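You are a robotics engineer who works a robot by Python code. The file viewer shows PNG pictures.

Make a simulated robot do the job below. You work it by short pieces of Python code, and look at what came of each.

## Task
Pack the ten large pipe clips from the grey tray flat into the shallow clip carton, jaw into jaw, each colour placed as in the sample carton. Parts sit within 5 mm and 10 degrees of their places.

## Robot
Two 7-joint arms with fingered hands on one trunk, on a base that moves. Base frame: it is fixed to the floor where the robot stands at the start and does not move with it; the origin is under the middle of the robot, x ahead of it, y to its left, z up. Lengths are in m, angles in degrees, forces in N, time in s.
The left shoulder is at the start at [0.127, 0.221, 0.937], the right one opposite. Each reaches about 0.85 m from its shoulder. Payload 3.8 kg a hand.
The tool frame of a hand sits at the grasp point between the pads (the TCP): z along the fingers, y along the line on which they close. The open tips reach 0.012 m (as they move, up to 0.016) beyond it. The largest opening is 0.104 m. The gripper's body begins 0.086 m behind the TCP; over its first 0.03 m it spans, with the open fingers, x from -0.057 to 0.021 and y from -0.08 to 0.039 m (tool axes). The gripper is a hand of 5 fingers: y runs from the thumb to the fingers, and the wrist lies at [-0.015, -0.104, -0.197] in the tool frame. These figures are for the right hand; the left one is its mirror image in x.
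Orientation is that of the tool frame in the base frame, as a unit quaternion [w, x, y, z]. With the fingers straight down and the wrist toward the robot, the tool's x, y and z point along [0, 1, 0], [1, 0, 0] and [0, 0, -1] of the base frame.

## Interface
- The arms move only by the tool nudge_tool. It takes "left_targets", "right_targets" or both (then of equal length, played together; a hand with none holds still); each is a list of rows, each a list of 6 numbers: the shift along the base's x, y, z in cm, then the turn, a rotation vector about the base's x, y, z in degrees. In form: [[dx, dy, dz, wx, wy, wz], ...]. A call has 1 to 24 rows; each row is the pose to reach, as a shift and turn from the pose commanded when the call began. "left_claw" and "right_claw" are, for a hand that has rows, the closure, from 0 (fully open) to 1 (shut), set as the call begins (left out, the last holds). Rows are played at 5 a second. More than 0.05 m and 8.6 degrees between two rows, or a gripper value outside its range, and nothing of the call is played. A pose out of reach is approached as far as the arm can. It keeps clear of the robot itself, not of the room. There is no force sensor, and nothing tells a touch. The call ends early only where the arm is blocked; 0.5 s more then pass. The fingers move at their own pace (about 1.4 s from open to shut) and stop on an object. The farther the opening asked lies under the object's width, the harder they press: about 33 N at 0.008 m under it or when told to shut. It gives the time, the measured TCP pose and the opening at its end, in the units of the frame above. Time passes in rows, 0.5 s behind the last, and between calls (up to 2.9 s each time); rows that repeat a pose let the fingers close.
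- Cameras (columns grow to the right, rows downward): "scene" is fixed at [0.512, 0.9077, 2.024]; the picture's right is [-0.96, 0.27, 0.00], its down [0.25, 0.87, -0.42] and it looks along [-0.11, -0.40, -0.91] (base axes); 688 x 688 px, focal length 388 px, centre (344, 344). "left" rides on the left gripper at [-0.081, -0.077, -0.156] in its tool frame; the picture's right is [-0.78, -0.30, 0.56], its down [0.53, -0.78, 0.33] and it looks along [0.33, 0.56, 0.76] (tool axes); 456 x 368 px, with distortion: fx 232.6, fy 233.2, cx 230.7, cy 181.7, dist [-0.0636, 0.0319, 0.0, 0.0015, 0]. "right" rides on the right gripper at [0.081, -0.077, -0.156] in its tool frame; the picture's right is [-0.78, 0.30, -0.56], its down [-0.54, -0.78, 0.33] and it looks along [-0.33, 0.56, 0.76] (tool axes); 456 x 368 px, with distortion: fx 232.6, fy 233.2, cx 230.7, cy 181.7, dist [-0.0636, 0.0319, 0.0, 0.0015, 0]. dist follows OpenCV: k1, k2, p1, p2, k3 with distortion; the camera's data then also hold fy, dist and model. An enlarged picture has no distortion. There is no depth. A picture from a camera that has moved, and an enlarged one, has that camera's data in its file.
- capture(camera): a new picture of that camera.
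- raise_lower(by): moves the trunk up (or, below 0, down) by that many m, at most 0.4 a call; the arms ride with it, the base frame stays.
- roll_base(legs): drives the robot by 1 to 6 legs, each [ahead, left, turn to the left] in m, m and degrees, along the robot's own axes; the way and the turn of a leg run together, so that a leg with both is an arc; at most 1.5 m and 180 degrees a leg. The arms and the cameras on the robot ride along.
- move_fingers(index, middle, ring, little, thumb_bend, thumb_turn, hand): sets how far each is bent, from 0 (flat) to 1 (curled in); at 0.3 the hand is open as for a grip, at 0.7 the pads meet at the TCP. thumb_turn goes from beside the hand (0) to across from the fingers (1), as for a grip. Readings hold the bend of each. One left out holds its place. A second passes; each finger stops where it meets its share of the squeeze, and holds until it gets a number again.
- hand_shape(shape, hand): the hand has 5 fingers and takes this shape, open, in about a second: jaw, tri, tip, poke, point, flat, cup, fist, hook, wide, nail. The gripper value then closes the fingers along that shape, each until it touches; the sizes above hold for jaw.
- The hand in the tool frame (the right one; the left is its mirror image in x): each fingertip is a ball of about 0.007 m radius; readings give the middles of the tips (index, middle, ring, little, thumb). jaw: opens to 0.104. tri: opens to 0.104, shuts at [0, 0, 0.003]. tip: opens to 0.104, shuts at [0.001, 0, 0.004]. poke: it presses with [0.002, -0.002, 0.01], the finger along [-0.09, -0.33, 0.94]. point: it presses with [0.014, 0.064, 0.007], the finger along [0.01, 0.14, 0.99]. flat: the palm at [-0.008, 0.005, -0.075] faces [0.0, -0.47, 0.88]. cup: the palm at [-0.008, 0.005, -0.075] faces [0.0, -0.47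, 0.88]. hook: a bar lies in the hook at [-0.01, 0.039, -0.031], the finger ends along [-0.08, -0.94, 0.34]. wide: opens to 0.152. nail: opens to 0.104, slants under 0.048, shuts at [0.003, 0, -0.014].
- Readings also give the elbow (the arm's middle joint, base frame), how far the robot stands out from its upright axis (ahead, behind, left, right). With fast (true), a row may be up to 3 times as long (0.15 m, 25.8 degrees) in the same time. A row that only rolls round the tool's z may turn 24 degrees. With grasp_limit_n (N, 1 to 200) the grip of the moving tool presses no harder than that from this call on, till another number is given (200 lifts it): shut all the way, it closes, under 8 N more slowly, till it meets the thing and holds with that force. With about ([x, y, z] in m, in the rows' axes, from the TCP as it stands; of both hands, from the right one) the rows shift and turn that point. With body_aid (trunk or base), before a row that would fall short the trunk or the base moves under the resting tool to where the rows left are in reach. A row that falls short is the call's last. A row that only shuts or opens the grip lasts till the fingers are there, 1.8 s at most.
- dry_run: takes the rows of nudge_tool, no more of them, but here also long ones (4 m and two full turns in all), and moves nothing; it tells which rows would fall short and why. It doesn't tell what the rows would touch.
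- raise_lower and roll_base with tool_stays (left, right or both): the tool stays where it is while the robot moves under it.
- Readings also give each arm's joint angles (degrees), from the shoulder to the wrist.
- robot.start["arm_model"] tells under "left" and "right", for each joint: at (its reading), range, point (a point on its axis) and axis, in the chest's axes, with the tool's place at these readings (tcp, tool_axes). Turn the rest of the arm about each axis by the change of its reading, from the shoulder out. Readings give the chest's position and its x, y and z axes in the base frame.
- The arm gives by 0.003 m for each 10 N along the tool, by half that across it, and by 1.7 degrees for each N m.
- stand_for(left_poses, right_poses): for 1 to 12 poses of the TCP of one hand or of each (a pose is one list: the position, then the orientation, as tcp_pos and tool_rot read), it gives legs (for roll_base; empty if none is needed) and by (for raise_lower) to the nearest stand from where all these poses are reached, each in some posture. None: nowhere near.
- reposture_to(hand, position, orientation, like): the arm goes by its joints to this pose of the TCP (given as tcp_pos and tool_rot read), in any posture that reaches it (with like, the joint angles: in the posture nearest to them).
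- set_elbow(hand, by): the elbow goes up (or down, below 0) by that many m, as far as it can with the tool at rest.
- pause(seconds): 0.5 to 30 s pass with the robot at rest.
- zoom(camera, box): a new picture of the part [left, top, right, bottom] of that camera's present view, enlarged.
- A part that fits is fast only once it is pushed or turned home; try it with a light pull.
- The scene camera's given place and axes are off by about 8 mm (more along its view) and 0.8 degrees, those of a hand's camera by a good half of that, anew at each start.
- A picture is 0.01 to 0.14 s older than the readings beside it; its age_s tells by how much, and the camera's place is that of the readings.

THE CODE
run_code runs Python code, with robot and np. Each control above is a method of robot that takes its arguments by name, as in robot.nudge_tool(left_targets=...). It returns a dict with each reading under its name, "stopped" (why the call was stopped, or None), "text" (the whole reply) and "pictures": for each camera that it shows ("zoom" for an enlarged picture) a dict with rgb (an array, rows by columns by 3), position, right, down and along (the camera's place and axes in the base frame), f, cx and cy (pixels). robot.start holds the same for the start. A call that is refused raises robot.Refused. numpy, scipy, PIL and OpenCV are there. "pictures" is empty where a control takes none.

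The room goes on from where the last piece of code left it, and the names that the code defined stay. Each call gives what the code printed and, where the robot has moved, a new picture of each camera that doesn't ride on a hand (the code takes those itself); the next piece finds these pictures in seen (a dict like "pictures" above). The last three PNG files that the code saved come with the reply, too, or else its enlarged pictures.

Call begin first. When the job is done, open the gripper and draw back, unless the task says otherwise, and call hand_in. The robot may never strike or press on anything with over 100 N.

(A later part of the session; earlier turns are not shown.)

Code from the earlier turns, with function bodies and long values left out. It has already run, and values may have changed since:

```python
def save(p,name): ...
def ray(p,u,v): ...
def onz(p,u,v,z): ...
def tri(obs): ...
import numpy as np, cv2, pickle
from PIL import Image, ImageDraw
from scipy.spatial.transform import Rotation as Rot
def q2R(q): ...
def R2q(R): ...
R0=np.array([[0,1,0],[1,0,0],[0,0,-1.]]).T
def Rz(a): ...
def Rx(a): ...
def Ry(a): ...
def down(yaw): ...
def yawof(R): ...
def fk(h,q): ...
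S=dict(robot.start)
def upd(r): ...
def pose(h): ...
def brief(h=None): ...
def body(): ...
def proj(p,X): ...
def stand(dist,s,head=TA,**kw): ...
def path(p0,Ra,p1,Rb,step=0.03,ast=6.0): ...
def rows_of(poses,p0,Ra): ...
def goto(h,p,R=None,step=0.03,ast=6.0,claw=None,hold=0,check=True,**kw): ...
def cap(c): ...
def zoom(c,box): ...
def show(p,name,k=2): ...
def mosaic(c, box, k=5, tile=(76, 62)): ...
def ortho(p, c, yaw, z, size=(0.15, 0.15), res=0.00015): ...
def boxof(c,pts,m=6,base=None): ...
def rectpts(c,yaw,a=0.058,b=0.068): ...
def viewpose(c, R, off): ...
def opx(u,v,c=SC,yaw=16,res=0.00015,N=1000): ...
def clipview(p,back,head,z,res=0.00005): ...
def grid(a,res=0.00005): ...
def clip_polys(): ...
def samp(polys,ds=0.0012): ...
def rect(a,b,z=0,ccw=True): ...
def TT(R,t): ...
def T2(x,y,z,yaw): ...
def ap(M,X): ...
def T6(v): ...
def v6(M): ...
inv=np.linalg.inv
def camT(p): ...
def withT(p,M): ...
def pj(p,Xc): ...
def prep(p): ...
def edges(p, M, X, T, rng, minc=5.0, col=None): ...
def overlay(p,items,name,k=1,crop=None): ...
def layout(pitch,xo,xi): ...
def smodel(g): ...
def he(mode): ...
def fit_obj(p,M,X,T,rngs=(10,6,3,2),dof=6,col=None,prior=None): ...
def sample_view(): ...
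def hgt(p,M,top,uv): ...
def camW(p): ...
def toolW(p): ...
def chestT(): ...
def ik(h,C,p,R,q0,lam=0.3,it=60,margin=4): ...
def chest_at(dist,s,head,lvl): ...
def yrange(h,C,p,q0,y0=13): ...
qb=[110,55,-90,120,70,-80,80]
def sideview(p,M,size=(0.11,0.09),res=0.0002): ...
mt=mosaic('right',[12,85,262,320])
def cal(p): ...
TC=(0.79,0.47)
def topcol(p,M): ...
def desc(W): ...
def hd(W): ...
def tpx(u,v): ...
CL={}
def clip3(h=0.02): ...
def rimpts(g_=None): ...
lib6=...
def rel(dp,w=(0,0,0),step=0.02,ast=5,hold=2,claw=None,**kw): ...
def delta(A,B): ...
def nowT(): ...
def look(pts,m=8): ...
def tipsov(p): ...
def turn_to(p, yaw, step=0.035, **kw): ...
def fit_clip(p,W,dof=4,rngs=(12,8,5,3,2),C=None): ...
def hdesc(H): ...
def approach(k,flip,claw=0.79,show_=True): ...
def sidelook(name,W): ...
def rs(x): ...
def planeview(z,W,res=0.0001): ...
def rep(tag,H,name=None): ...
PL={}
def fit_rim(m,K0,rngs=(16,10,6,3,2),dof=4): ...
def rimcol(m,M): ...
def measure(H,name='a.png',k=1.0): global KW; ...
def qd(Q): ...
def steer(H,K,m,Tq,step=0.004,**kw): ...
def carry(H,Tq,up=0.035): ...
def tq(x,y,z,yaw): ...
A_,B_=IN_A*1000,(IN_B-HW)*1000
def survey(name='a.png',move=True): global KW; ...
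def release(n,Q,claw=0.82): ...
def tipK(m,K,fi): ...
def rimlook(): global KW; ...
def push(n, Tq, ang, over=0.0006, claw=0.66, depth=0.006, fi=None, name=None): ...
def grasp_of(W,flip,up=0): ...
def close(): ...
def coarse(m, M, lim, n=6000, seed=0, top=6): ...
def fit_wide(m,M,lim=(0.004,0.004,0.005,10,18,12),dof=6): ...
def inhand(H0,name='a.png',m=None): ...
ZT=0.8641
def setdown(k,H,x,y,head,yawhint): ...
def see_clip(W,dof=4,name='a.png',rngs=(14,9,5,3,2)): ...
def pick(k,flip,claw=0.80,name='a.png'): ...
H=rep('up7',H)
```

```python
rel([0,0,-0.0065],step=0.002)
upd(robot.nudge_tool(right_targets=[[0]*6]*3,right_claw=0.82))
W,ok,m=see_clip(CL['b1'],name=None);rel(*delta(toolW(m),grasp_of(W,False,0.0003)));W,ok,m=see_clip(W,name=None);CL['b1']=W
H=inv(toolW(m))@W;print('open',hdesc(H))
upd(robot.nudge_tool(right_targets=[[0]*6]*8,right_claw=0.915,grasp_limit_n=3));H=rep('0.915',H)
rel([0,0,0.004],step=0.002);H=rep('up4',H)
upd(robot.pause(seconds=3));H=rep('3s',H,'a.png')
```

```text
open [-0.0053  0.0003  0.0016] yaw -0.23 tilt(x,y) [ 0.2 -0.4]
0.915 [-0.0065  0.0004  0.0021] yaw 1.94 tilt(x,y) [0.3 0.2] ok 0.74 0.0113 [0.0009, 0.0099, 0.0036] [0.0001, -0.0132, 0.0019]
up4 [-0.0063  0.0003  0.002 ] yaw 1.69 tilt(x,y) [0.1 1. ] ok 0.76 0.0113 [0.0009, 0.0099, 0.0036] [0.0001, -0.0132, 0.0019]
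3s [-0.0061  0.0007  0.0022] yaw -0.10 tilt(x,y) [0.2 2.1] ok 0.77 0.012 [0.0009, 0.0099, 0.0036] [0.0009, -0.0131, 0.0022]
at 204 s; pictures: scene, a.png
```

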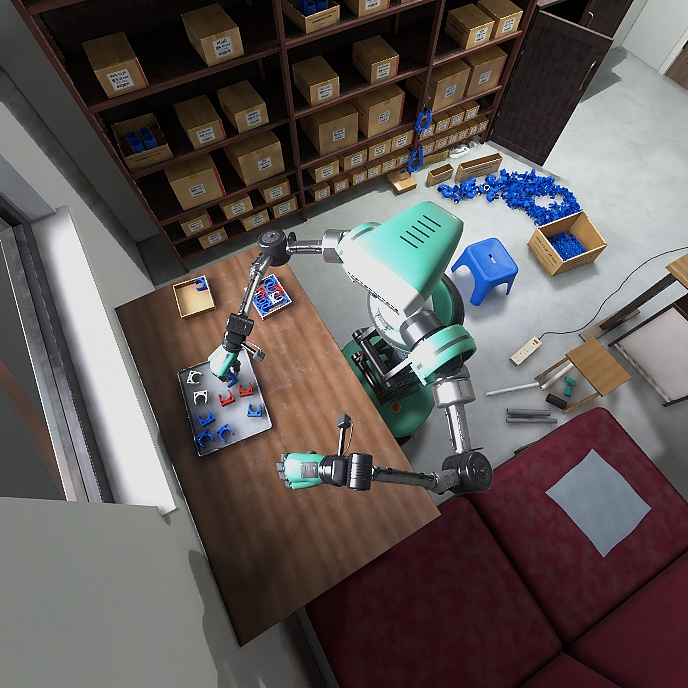

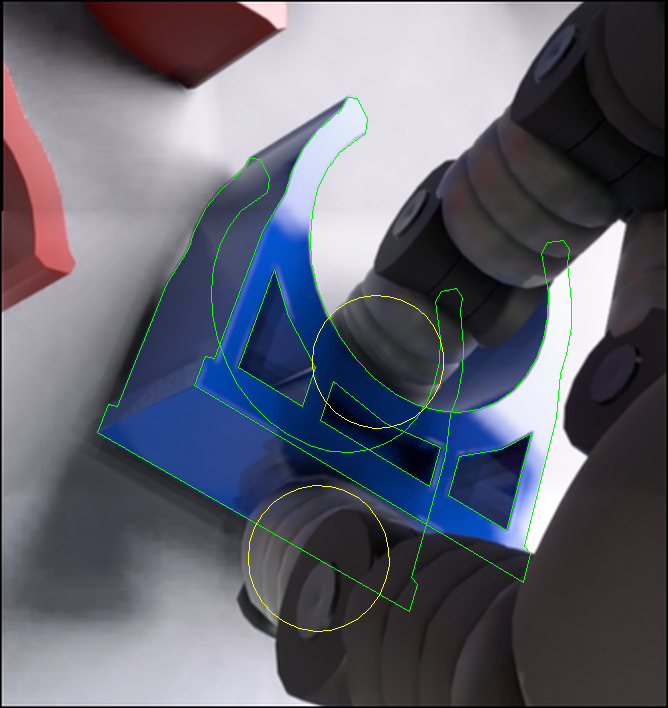

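```python
carry(H,tq(-A_+27,B_-2,0,0),0.03);H,Q,K,m=measure(H,None);print(hdesc(H))
steer(H,K,m,tq(-A_+27,B_-2,21,0));H,Q,K,m=measure(H,None);print(hdesc(H))
steer(H,K,m,tq(-A_+27,B_-1.6,4,0));H,Q,K,m=measure(H,'a.png');print(hdesc(H))
```

```text
clip in carton x -27.46 y 42.06 z 30.26 yaw 0.59 roll 0.1 pitch -2.4 ok 0.82 0.59 | carton [0.829  0.0814 0.8661] yaw 5.76 tilt | w 0.0108
[-0.0066  0.0007  0.0017] yaw 0.55 tilt(x,y) [ 0.2 -0.6]
clip in carton x -28.20 y 41.20 z 21.84 yaw 0.14 roll 0.2 pitch 0.3 ok 0.81 0.59 | carton [0.8289 0.0826 0.8654] yaw 5.82 tilt | w 0.0108
[-0.0068  0.0008  0.0019] yaw 0.51 tilt(x,y) [ 0.3 -0.5]
clip in carton x -27.48 y 43.34 z 3.65 yaw -0.22 roll 0.2 pitch 0.1 ok 0.80 0.58 | carton [0.8285 0.0815 0.8656] yaw 5.73 tilt | w 0.0108
[-0.0068  0.0008  0.0021] yaw 0.63 tilt(x,y) [ 0.5 -0.4]
at 213 s; pictures: scene, a.png
```

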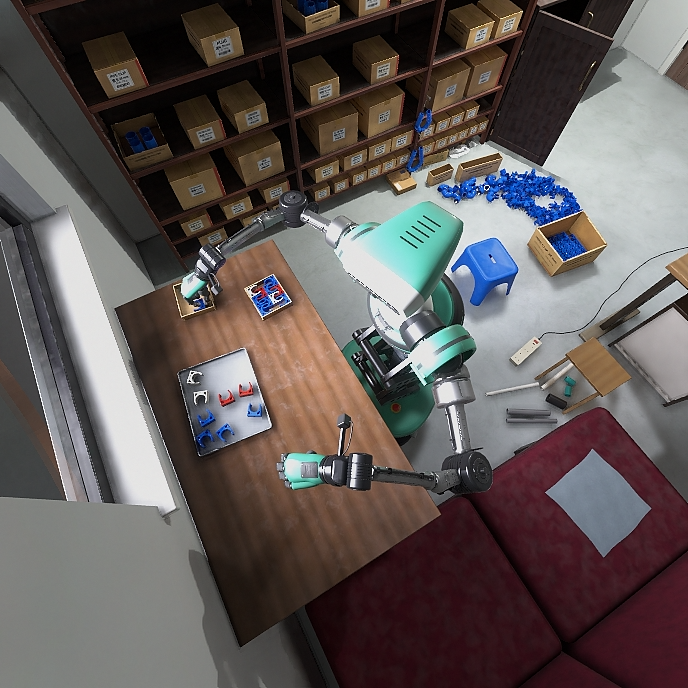

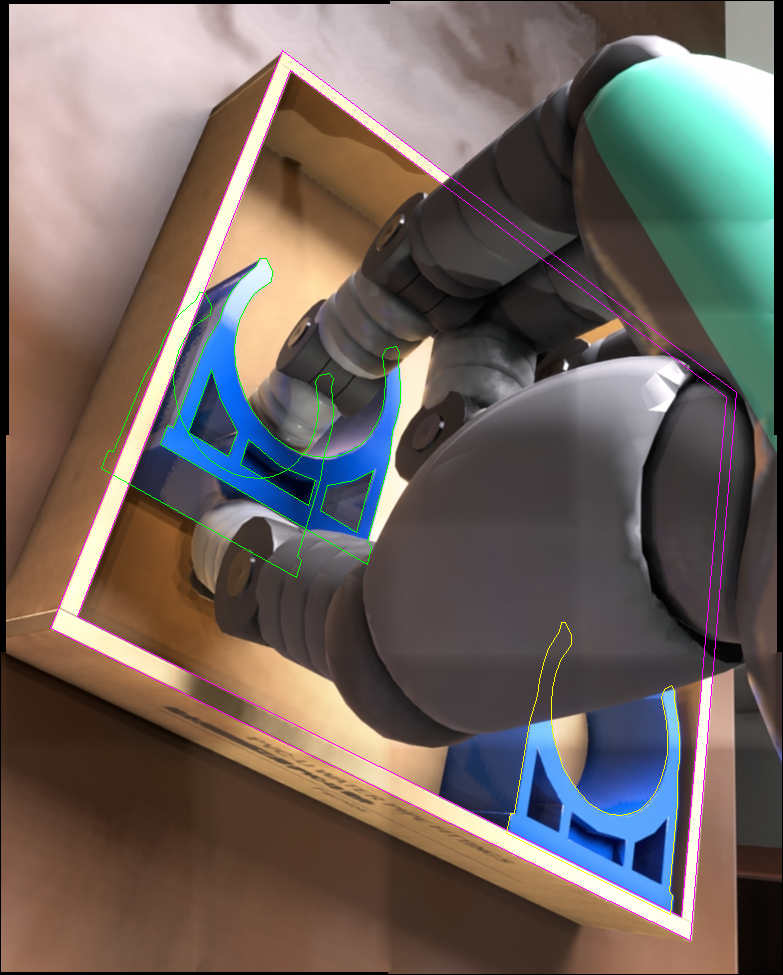

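```python
steer(H,K,m,tq(-A_+27,B_-0.6,-1.0,0));H,Q,K,m=measure(H,None)
release('nearL',Q);rel([0,0,0.022],step=0.006)
push('nearL',tq(-A_,B_-0.3,0,0),177,over=-0.0002,claw=0.48,name='b.png');ms=survey()
```

```text
clip in carton x -27.10 y 42.66 z -0.92 yaw 3.86 roll -0.3 pitch 1.2 ok 0.83 0.59 | carton [0.8281 0.0821 0.8663] yaw 5.77 tilt | w 0.0111
tip [-6.225  44.9593 -7.1457] -> [-36.4997  44.4676  -7.6   ]
Traceback (most recent call last):
  File "code59", line 4, in <module>
    push('nearL',tq(-A_,B_-0.3,0,0),177,over=-0.0002,claw=0.48,name='b.png');ms=survey()
    ~~~~^^^^^^^^^^^^^^^^^^^^^^^^^^^^^^^^^^^^^^^^^^^^^^^^^^^^^^^^^^^^^^^^^^^^
Refused: the rows must be a list of 1 to 24 entries
at 220 s; pictures: scene, 1008_zoom.png, 1009_zoom.png, 1010_zoom.png
```

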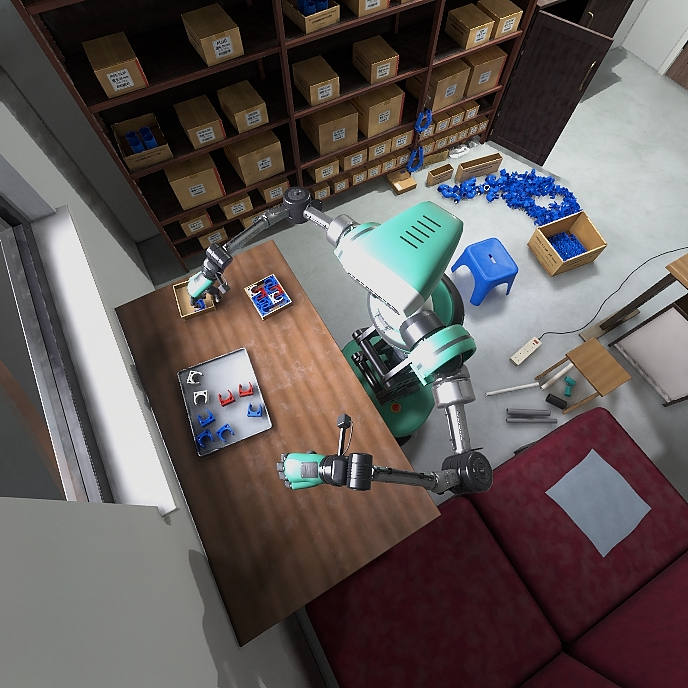

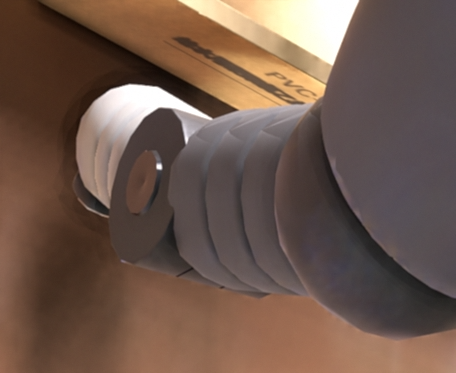

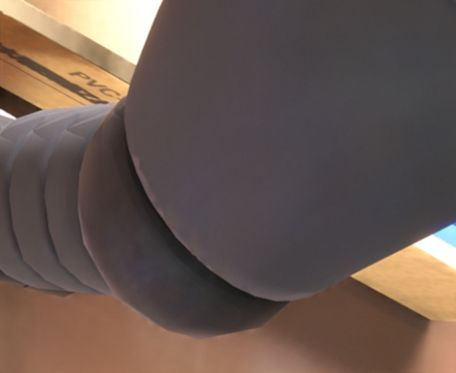

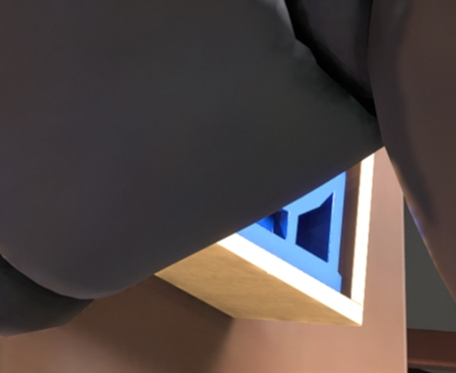

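```python
lib6=lib6.replace("n=int(max(1,np.ceil(np.linalg.norm(dp)/step),np.ceil(np.linalg.norm(w)/ast)))","n=min(22,int(max(1,np.ceil(np.linalg.norm(dp)/step),np.ceil(np.linalg.norm(w)/ast))))")
src=lib6[lib6.index('def rel('):lib6.index('def delta(')];exec(src)
def clipK(m,K,n,dx=0,lim=(0.004,0.004,0.001,0.1,0.1,8)):
    M,ok=fit_wide(m,inv(camW(m))@K@T2(dx,0,0,0)@PL[n],lim,4);Q=inv(K)@camW(m)@M;print(' ',n,qd(Q),'ok %.2f'%ok)
    if ok>0.5: PL[n]=T2(*Q[:3,3],hd(Q))
m,K=rimlook();clipK(m,K,'nearL');t=tipK(m,K,0)
rel(K[:3,:3]@(np.array([-0.033,0.0440,-0.0076])-t),step=0.002)
m,K=rimlook();print(tipK(m,K,0)*1000);clipK(m,K,'nearL',-0.024,(0.005,0.004,0.001,0.1,0.1,8));show(m,'b.png',1.2)
```

```text
nearL x -27.37 y 42.81 z -1.73 yaw 3.03 roll 0.0 pitch 0.1 ok 0.82
[-30.496   42.6733  -8.265 ]
  nearL x -49.01 y 40.75 z -1.89 yaw 6.49 roll 0.1 pitch 0.0 ok 0.83
at 224 s; pictures: scene, b.png
```

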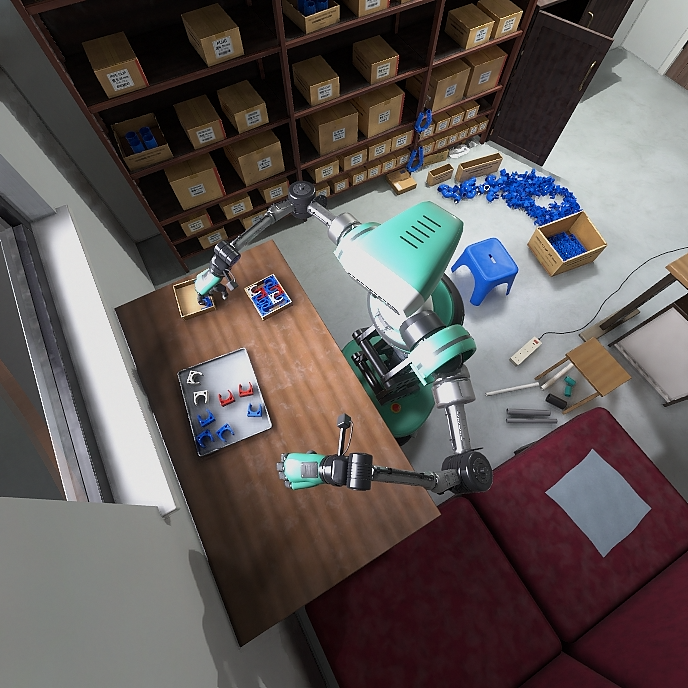

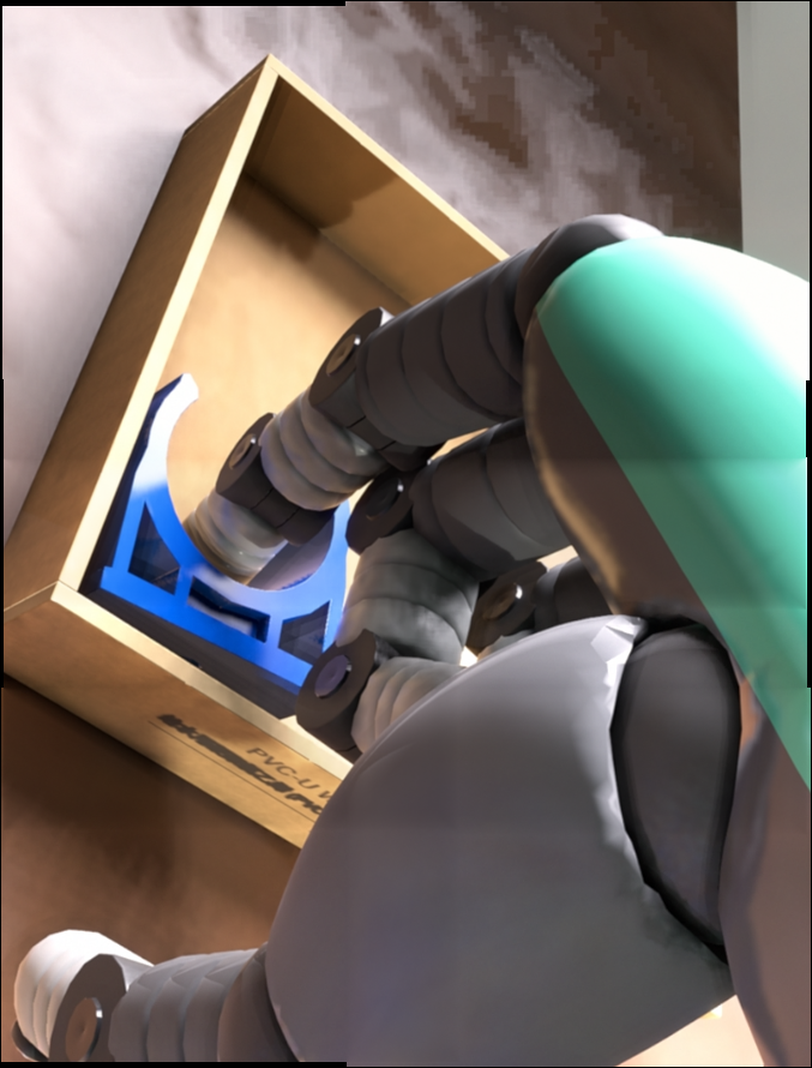

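```python
print(desc(K))
def tipto(x,y,fi,n,z=-7.6,dx=0):
    global m,K
    t=tipK(m,K,fi);K0=K
    rel(K[:3,:3]@(np.array([x,y,z])/1000-t),step=0.001)
    m,K=rimlook();print('tip',tipK(m,K,fi)*1000,'carton moved',qd(inv(K0)@K));clipK(m,K,n,dx)
tipto(-32.5,46.2,0,'nearL',dx=-0.002)
tipto(-36.0,45.8,0,'nearL',dx=-0.003);show(m,'b.png',1.2)
```

```text
[0.8275 0.0813 0.8671] yaw 5.93 tilt(x,y) [ 0. -0.]
tip [-33.1164  47.96    -6.9865] carton moved x 0.94 y 0.87 z -1.09 yaw 0.04 roll -0.0 pitch 0.0
  nearL x -51.20 y 41.84 z -1.69 yaw 7.93 roll 0.0 pitch 0.1 ok 0.70
tip [-35.7496  45.5164  -7.8882] carton moved x -1.12 y 0.05 z -0.40 yaw 0.04 roll -0.0 pitch 0.0
  nearL x -54.04 y 41.39 z -1.11 yaw 3.47 roll 0.1 pitch 0.1 ok 0.67
at 226 s; pictures: scene, b.png
```

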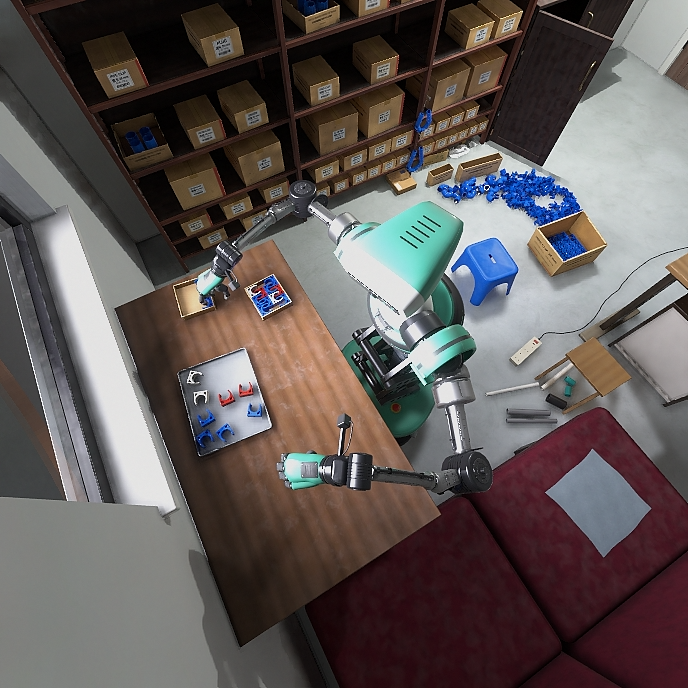

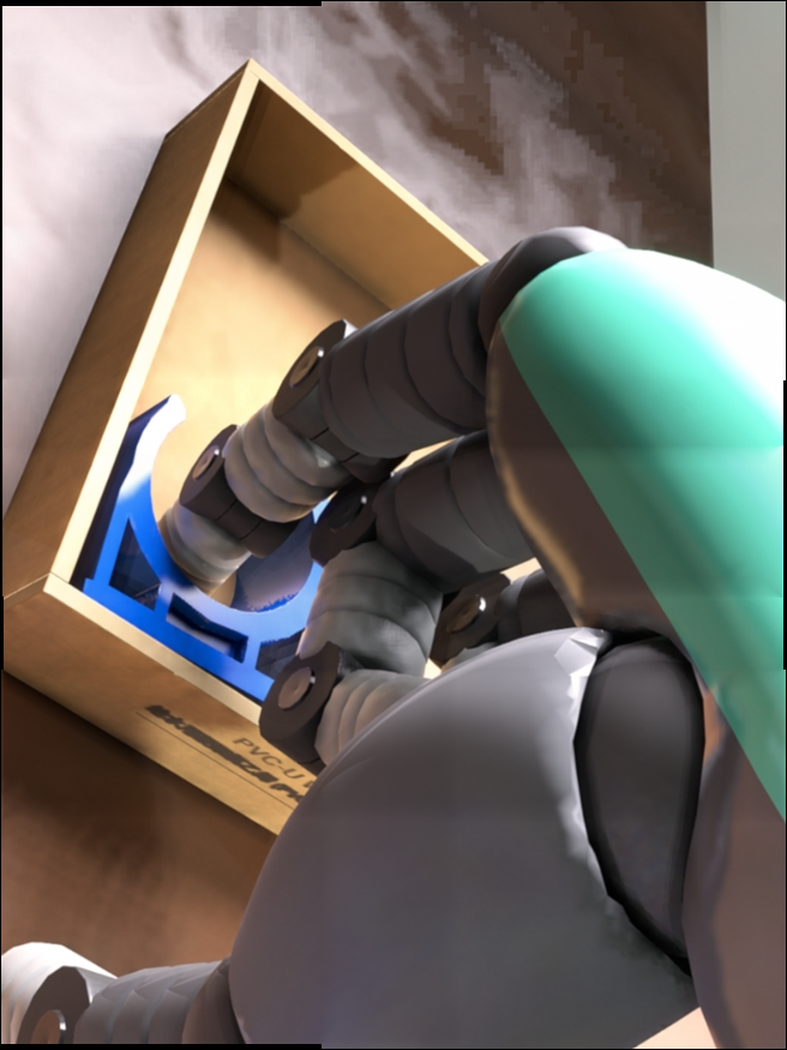

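```python
tipto(-31.0,48.0,0,'nearL')
tipto(-31.8,52.6,0,'nearL')
tipto(-32.0,44.5,0,'nearL')
tipto(-36.3,44.0,0,'nearL')
rel(K[:3,:3]@np.array([0.003,0,0]),hold=0);ms=survey()
```

```text
tip [-31.2156  47.8017  -7.8459] carton moved x 0.48 y -0.88 z 0.64 yaw 0.04 roll -0.0 pitch -0.0
  nearL x -53.83 y 42.05 z -1.55 yaw 3.28 roll -0.1 pitch -0.0 ok 0.66
tip [-31.0658  51.7622  -7.4787] carton moved x -0.99 y 1.38 z -0.82 yaw 0.25 roll -0.0 pitch 0.0
  nearL x -53.45 y 43.05 z -2.18 yaw 3.15 roll -0.0 pitch 0.1 ok 0.59
tip [-32.0267  44.1496  -7.5052] carton moved x -0.04 y 0.15 z 0.51 yaw 0.02 roll 0.0 pitch -0.0
  nearL x -53.96 y 43.42 z -1.46 yaw 3.16 roll 0.1 pitch 0.1 ok 0.77
tip [-35.8781  44.0792  -7.4977] carton moved x 0.59 y 0.43 z 0.90 yaw -0.07 roll 0.0 pitch 0.0
  nearL x -54.16 y 43.40 z -2.04 yaw 1.65 roll 0.0 pitch 0.0 ok 0.72
carton [0.8274 0.0833 0.8663] yaw 6.27 tilt ok 0.95
  nearR x -54.96 y -43.59 z -1.76 yaw -0.03 roll -0.0 pitch 0.0 ok 0.93
  nearL x -54.42 y 43.68 z -1.98 yaw 1.50 roll -0.0 pitch 0.0 ok 0.88
at 237 s; pictures: scene, a.png
```

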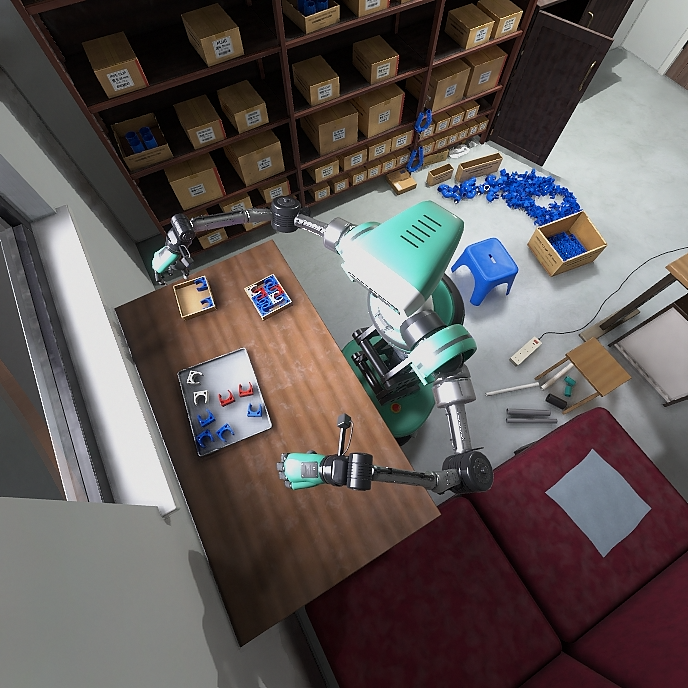

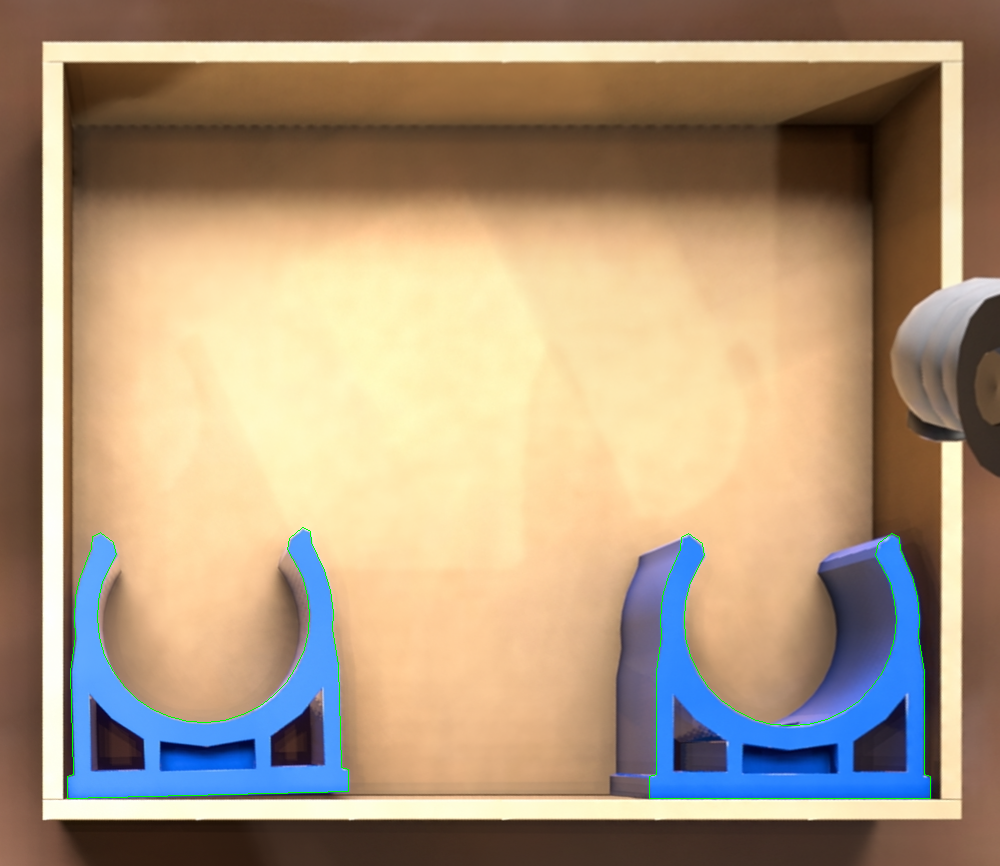

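```python
def reach(k,flip):
    Gp=grasp_of(CL[k],flip,0);p0,Ra=pose('right')
    ps=path(p0,Ra,Gp[:3,3]+[0,0,0.06],Gp[:3,:3],0.06,10)+[(Gp[:3,3],Gp[:3,:3])]
    print(k,flip,round(yawof(Gp[:3,:3])),robot.dry_run(right_targets=rows_of(ps,p0,Ra))['text'].split('\n')[0][:230])
for k,f in [('r2',0),('r1',0),('w1',1),('b2',1),('b2',0),('b6',1),('b4',0),('w2',1)]: reach(k,f)
for dist,s_,head,lvl in [(0.27,0.62,13,1),(0.27,0.66,13,1),(0.26,0.74,13,1),(0.29,0.70,30,1)]:
    C=chest_at(dist,s_,head,lvl)
    print(dist,s_,head,'carton far R',yrange('right',C,[0.885,0.045,0.86],qb,6),{k:yrange('right',C,CL[k][:3,3],qb) for k in ('r2','r1','w2','b4','b5','b6')})
```

```text
r2 0 -95 every row is in reach
r1 0 -80 right hand would fall short: row 9, 10 (row 9: the arm is stretched; short by 0.035 m and 7.0 degrees; the last pose is in reach with the trunk moved by -0.1 m; with body_aid the robot looks for a place from which the rows are in 
w1 1 -24 every row is in reach
b2 1 74 every row is in reach
b2 0 -106 right hand would fall short: row 11, 12, 13 (row 11: joint 6 at its end (1 is at the shoulder); short by 0.035 m and 8.0 degrees; no clear posture reaches the last pose from here; it does with the base 0.071 m ahead and 0.071 to t
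b6 1 -63 right hand would fall short: row 8, 9, 10 (row 8: the arm is stretched; short by 0.035 m and 5.0 degrees; no clear posture reaches the last pose from here; it does with the base 0.2 m ahead and 0.0 to the left; with body_aid the r
b4 0 -72 right hand would fall short: row 7, 8, 9, 10 (row 7: the arm is stretched; short by 0.007 m and 1.0 degrees; no clear posture reaches the last pose from here; it does with the base 0.2 m ahead and 0.0 to the left; with body_aid th
w2 1 -97 right hand would fall short: row 9, 10, 11, 12 (row 9: the arm is stretched; short by 0.026 m and 7.0 degrees; no clear posture reaches the last pose from here; it does with the base 0.2 m ahead and 0.0 to the left; with body_aid 
0.27 0.62 13 carton far R [-84, 26] {'r2': [-107, 163], 'r1': [-87, 113], 'w2': [-67, 83], 'b4': [-37, 73], 'b5': [-17, 53], 'b6': [-47, 93]}
0.27 0.66 13 carton far R [-74, 16] {'r2': [-117, 163], 'r1': [-87, 123], 'w2': [-67, 83], 'b4': [-47, 73], 'b5': [-27, 53], 'b6': [-57, 93]}
0.26 0.74 13 carton far R None {'r2': [-127, 173], 'r1': [-107, 123], 'w2': [-77, 73], 'b4': [-67, 83], 'b5': [-47, 63], 'b6': [-77, 93]}
0.29 0.7 30 carton far R None {'r2': [-117, 203], 'r1': [-117, 143], 'w2': [-97, 93], 'b4': [-77, 93], 'b5': [-57, 83], 'b6': [-87, 113]}
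at 237 s; pictures: scene
```

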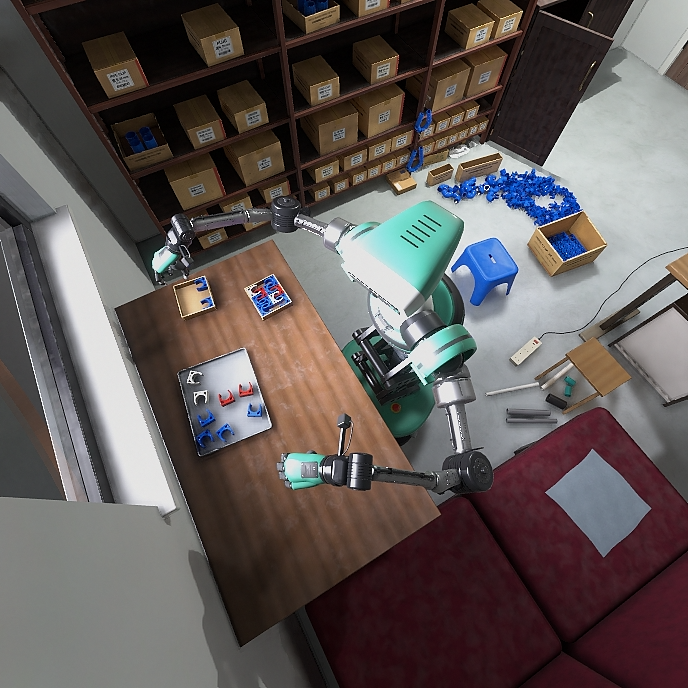

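```python
x,y,h=S['robot x, y, heading']
goto('left',ap(T2(x,y,0,h),[[0.38,0.44,1.12]])[0],down(20));brief('left')
def close(): upd(robot.nudge_tool(right_targets=[[0]*6]*12,right_claw=0.925,grasp_limit_n=3))
H=pick('r2',False)
carry(H,tq(-A_+1.5,0,0,0),0.03);H,Q,K,m=measure(H,'b.png');print(hdesc(H))
```

```text
left [0.382  0.8932 1.118 ] yaw 20.0 z [ 0.0049 -0.0034 -1.    ] w 0.0106 q [102.6, 96.2, -35.7, 111.2, 95.5, -103.2, 22.5] elb [0.0627, 0.8939, 1.0674]
Traceback (most recent call last):
  File "code64", line 5, in <module>
    H=pick('r2',False)
  File "code55", line 13, in pick
    turn_to(np.r_[Gp[:2,3],0.925],yawof(Gp[:3,:3]),claw=claw);goto('right',Gp[:3,3],Gp[:3,:3],hold=2)
    ~~~~~~~^^^^^^^^^^^^^^^^^^^^^^^^^^^^^^^^^^^^^^^^^^^^^^^^^^
RuntimeError: right hand would fall short: row 9 (row 9: joint 3, 6 at its end (1 is at the shoulder); short by 0.004 m and 1.0 degrees; no clear posture reaches the last pose from here; it does with the base 0.1 m ahead and 0.0 to the left; it does with the tool turned by [10.0, -11.0, 0.0] degrees about the base axes; with body_aid the robot looks for a place from which the rows are in reach)
right fingertips at the last pose, as now bent (base frame): [[0.718, 0.464, 0.921], [0.712, 0.485, 0.972], [0.695, 0.49, 0.98], [0.683, 0.492, 0.987], [0.721, 0.499, 0.922]]
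at 242 s; pictures: scene
```

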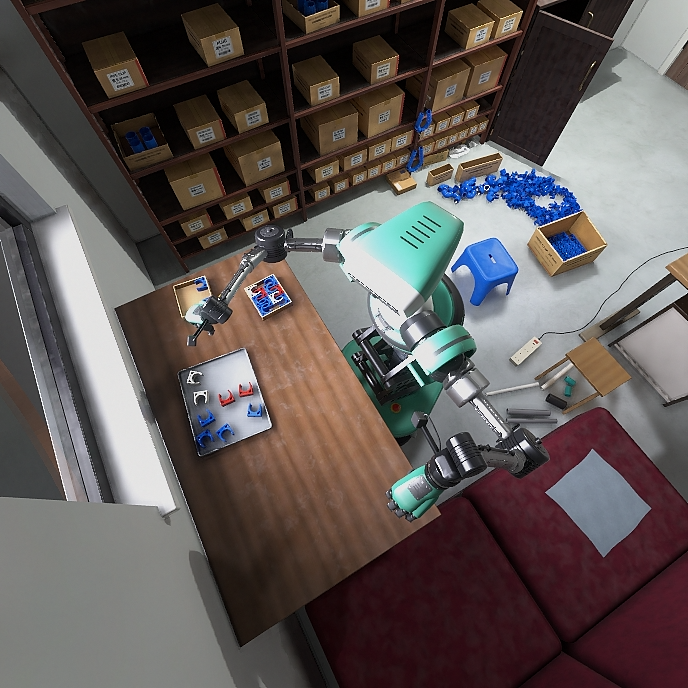

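```python
rel([0,0,0.03]);stand(0.268,0.63);brief('right');body()
H=pick('r2',False)
```

```text
stand dist 0.275 s 0.631 head 13.4
right [0.7851 0.3395 0.9599] yaw -44.4 z [ 0.0018  0.0008 -1.    ] w 0.023 q [106.2, 39.9, -72.1, 85.6, 49.7, -112.5, 89.2] elb [0.5135, 0.1496, 1.0575]
{'clock': 244.3, 'robot x, y, heading': [0.1014, 0.4507, 13.4], 'stands out': [0.675, 0.36, 0.575, 0.463], 'chest position': [0.1523, 0.4612, 1.0537], 'chest axes': [[0.9373, 0.2238, -0.2672], [-0.2319, 0.9727, 0.001], [0.2601, 0.061, 0.9636]], 'trunk travel left (down, up)': [-0.134, 0.322]}
r2 [0.7157 0.4859 0.8645] yaw -94.88 ti | open [-0.0072  0.0003  0.0019] yaw -0.19 tilt(x,y) [0.  0.2] ok 0.86
closed [-0.0063  0.0003  0.0018] yaw 0.80 tilt(x,y) [-0.  -0.6] ok 0.75 0.0113 [0.0006, 0.0101, 0.0031] [-0.0001, -0.0125, 0.003]
up4 [-0.0053  0.0001  0.0015] yaw 0.82 tilt(x,y) [-0.5  2.2] ok 0.78 0.0093 [0.001, 0.0114, 0.0042] [-0.0001, -0.0121, 0.0029]
at 255 s; pictures: scene, a.png
```

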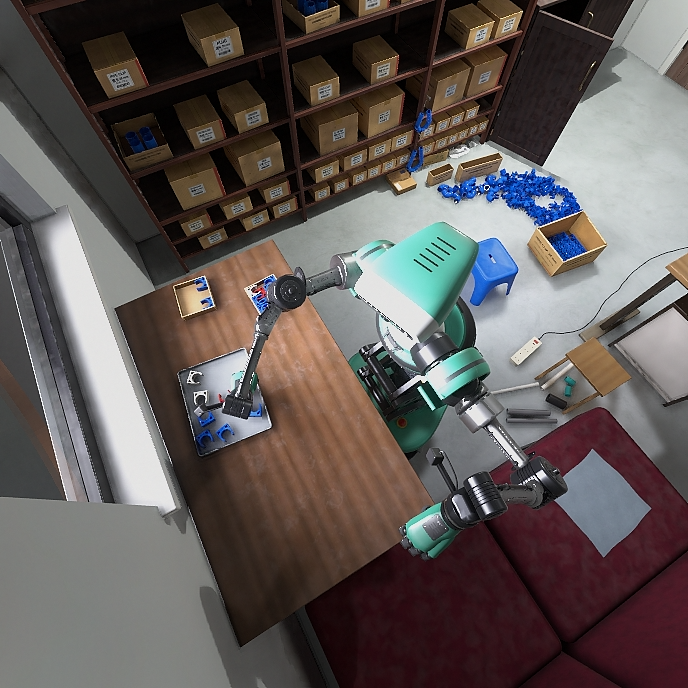

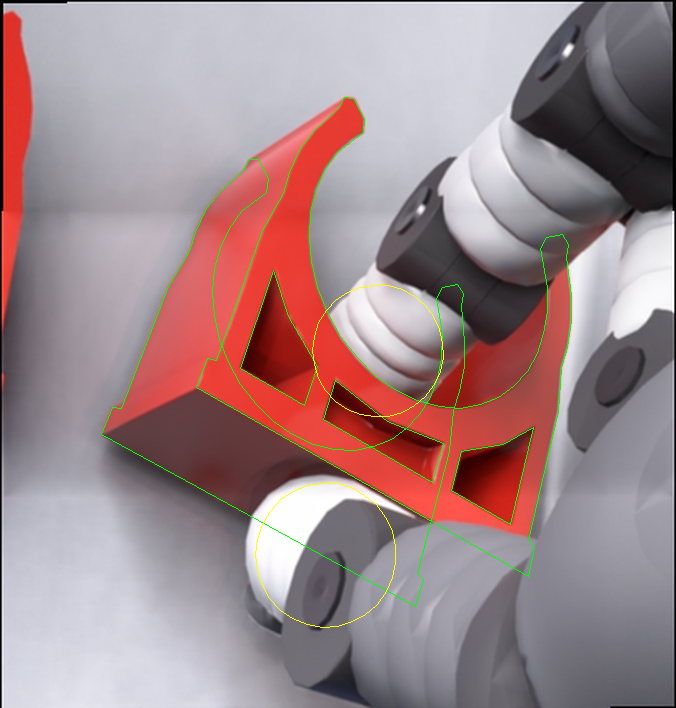

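```python
def servo(H,K,m,Q,Tq,tol=0.5,atol=0.7,n=4,name=None,step=0.003):
    for i in range(n):
        steer(H,K,m,Tq,step=step);H,Q,K,m=measure(H,name)
        E=inv(Tq)@Q;e=Rot.from_matrix(E[:3,:3]).as_euler('xyz',degrees=True)
        if np.abs(E[:2,3]).max()*1000<tol and abs(E[2,3])<0.0007 and abs(e[2])<atol and np.abs(e[:2]).max()<1.2: break
    return H,Q,K,m
carry(H,tq(-A_+1.5,0,0,0),0.03);H,Q,K,m=measure(H,None);print(hdesc(H))
H,Q,K,m=servo(H,K,m,Q,tq(-A_+1.6,0.05,21.5,0),name='a.png');print(hdesc(H))
```

```text
clip in carton x -52.07 y 2.80 z 29.55 yaw -0.82 roll -0.2 pitch 1.2 ok 0.81 0.52 | carton [0.8269 0.0831 0.8647] yaw 6.24 tilt | w 0.0085
[-0.0054  0.0005  0.0015] yaw 0.01 tilt(x,y) [-0.4  3.2]
clip in carton x -53.34 y -0.33 z 21.18 yaw -0.26 roll -0.0 pitch 0.2 ok 0.82 0.52 | carton [0.8267 0.0832 0.8657] yaw 6.26 tilt | w 0.0085
[-0.0054  0.0005  0.0015] yaw 0.03 tilt(x,y) [-0.4  3.2]
at 264 s; pictures: scene, a.png
```

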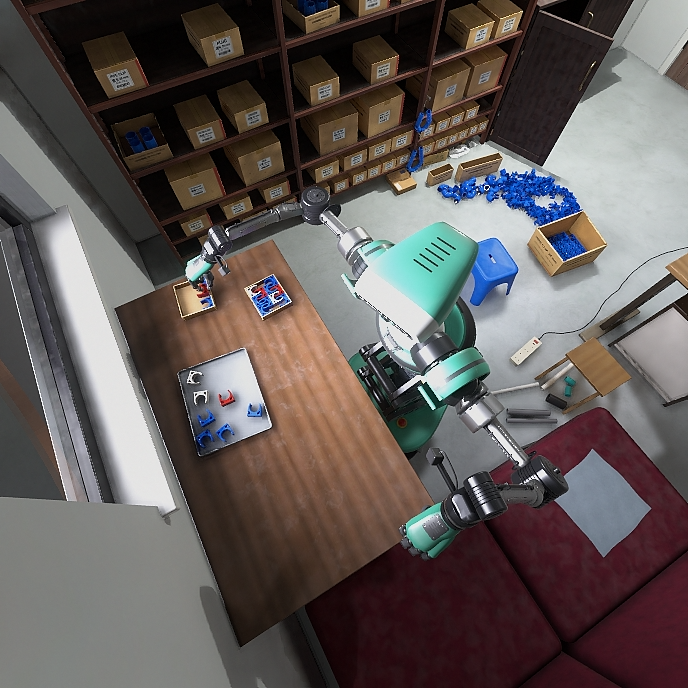

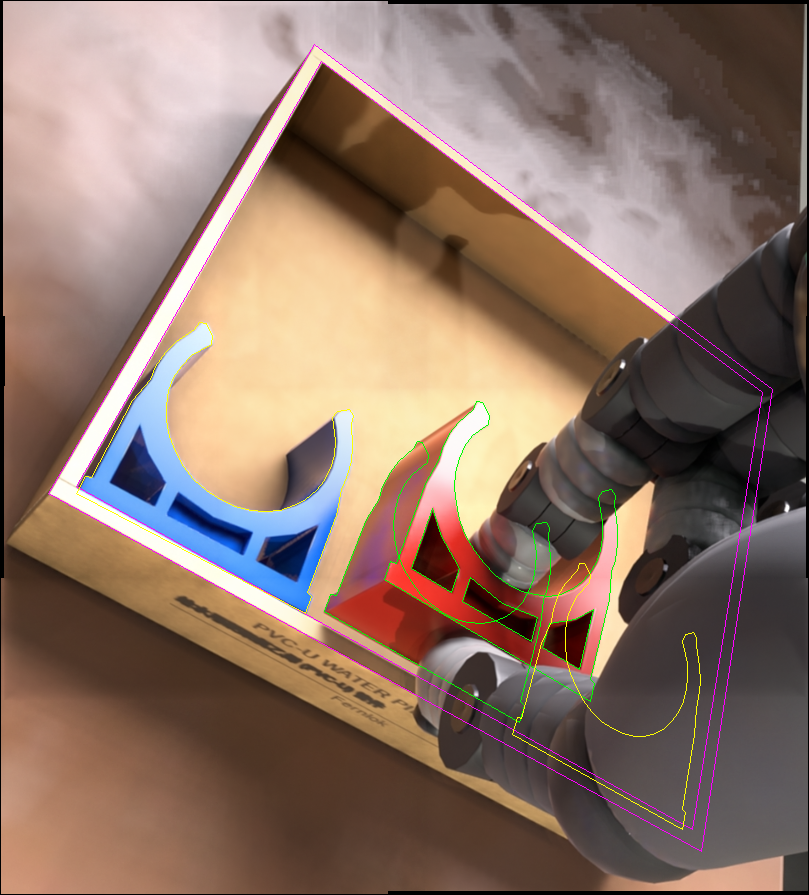

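```python
steer(H,K,m,tq(-A_+1.5,0.05,16,0),step=0.002);H,Q,K,m=measure(H,None);print(hdesc(H))
assert abs(Q[2,3]-0.016)<0.0015
steer(H,K,m,tq(-A_+1.0,0.05,12.2,0),step=0.002);H,Q,K,m=measure(H,'b.png');print(hdesc(H))
release('nearM',Q);ms=survey()
```

```text
clip in carton x -53.66 y -0.23 z 16.43 yaw 0.83 roll -0.1 pitch -0.0 ok 0.81 0.52 | carton [0.8273 0.0832 0.8663] yaw 6.26 tilt | w 0.0091
[-0.0056  0.0004  0.0016] yaw 0.63 tilt(x,y) [-0.3  3.4]
clip in carton x -53.24 y 0.21 z 11.85 yaw -0.02 roll 0.3 pitch 0.0 ok 0.78 0.52 | carton [0.8268 0.0828 0.8667] yaw 6.24 tilt | w 0.0092
[-0.0055  0.0004  0.0017] yaw 0.78 tilt(x,y) [-0.4  3.6]
carton [0.8268 0.0831 0.8673] yaw 6.30 tilt ok 0.94
  nearR x -54.96 y -43.58 z -1.60 yaw -0.01 roll -0.0 pitch 0.0 ok 0.94
  nearL x -54.42 y 43.68 z -1.91 yaw 1.43 roll -0.0 pitch 0.0 ok 0.93
  nearM x -54.79 y 0.58 z -1.89 yaw -0.53 roll 0.0 pitch 0.0 ok 0.83
at 270 s; pictures: scene, b.png, a.png
```

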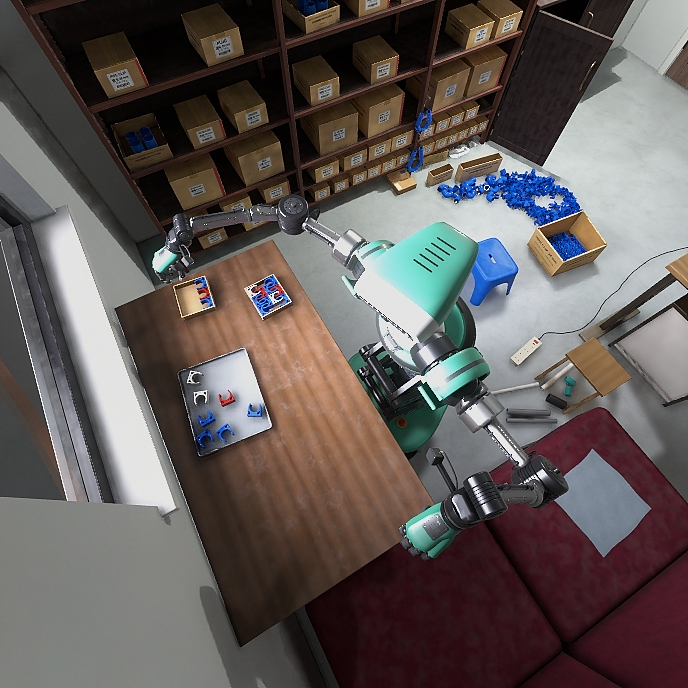

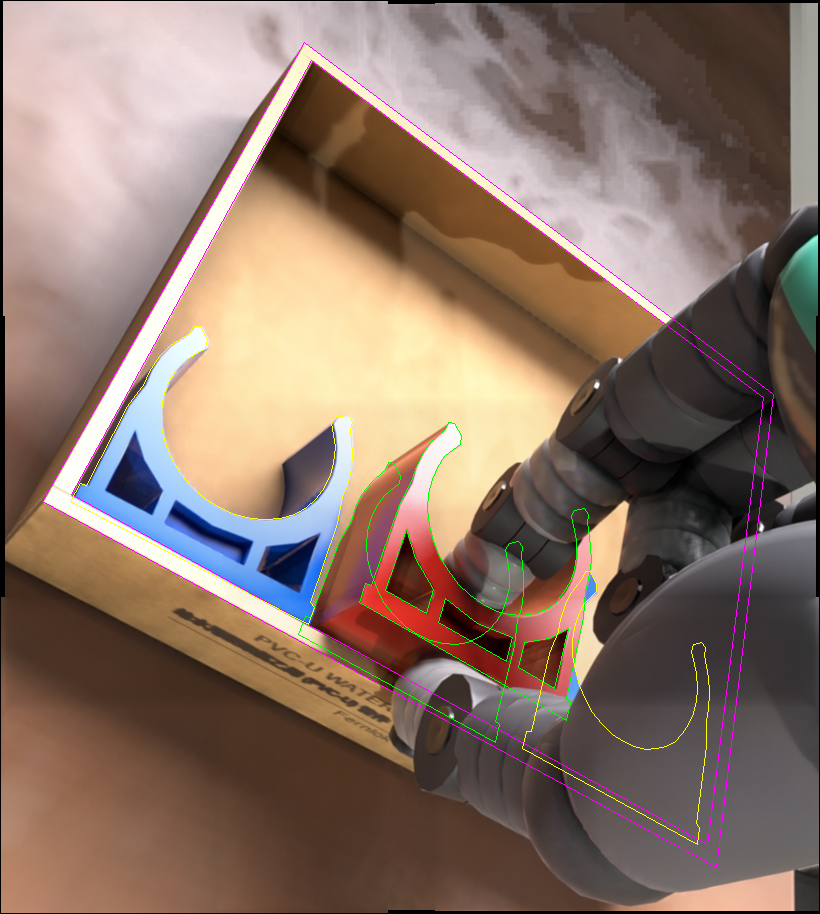

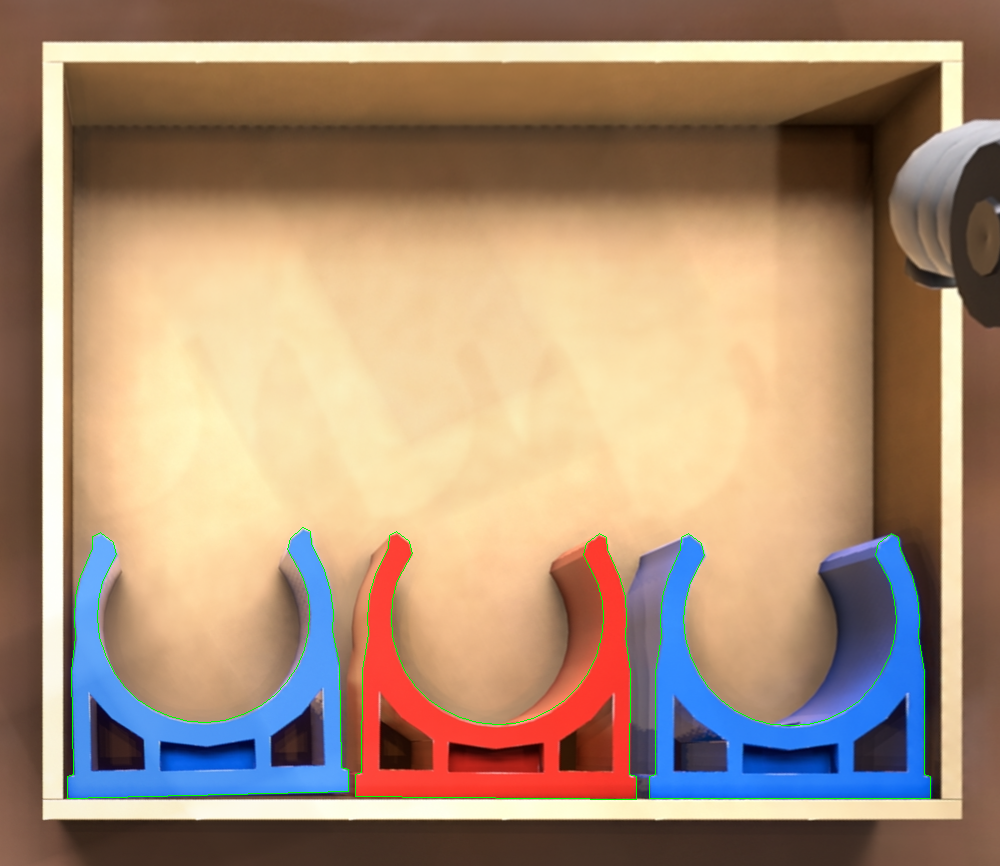

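```python
goto('right',[0.84,0.25,0.95],down(0),claw=0.82);goto('right',[0.885,0.37,0.95],down(-10),hold=2)
m2=look(np.array([[0.82,0.33,0.86],[0.92,0.33,0.86],[0.90,0.62,0.86],[0.80,0.60,0.86]]),6)
for k in ('w1','w2','b4','b5','b6'):
    W,ok=fit_clip(m2,CL[k]);print(k,desc(W),ok)
    if ok>0.6: CL[k]=W
o2=ortho(cal(m2),TC,0,0.864,size=(0.33,0.27),res=0.0003);Image.fromarray(o2).save('a.png');print(camW(m2)[:3,3],camW(mt)[:3,3])
```

```text
w1 [0.882  0.3773 0.8644] yaw 156.01 tilt(x,y) [0. 0.] 1.0
w2 [0.8525 0.4365 0.8643] yaw 83.30 tilt(x,y) [-0.  0.] 0.9883268482490273
b4 [0.8436 0.5413 0.8646] yaw -71.98 tilt(x,y) [0. 0.] 0.311284046692607
numpy/_core/fromnumeric.py:3860: RuntimeWarning: Mean of empty slice.
  return _methods._mean(a, axis=axis, dtype=dtype,
numpy/_core/_methods.py:136: RuntimeWarning: invalid value encountered in divide
  ret = um.true_divide(
b5 [0.867  0.5689 0.865 ] yaw 111.95 tilt(x,y) [0. 0.] 0.0
b6 [0.8084 0.5694 0.8639] yaw 117.00 tilt(x,y) [0. 0.] 0.0
[0.8231 0.4646 1.1072] [0.6666 0.4859 1.1535]
at 274 s; pictures: scene, a.png
```

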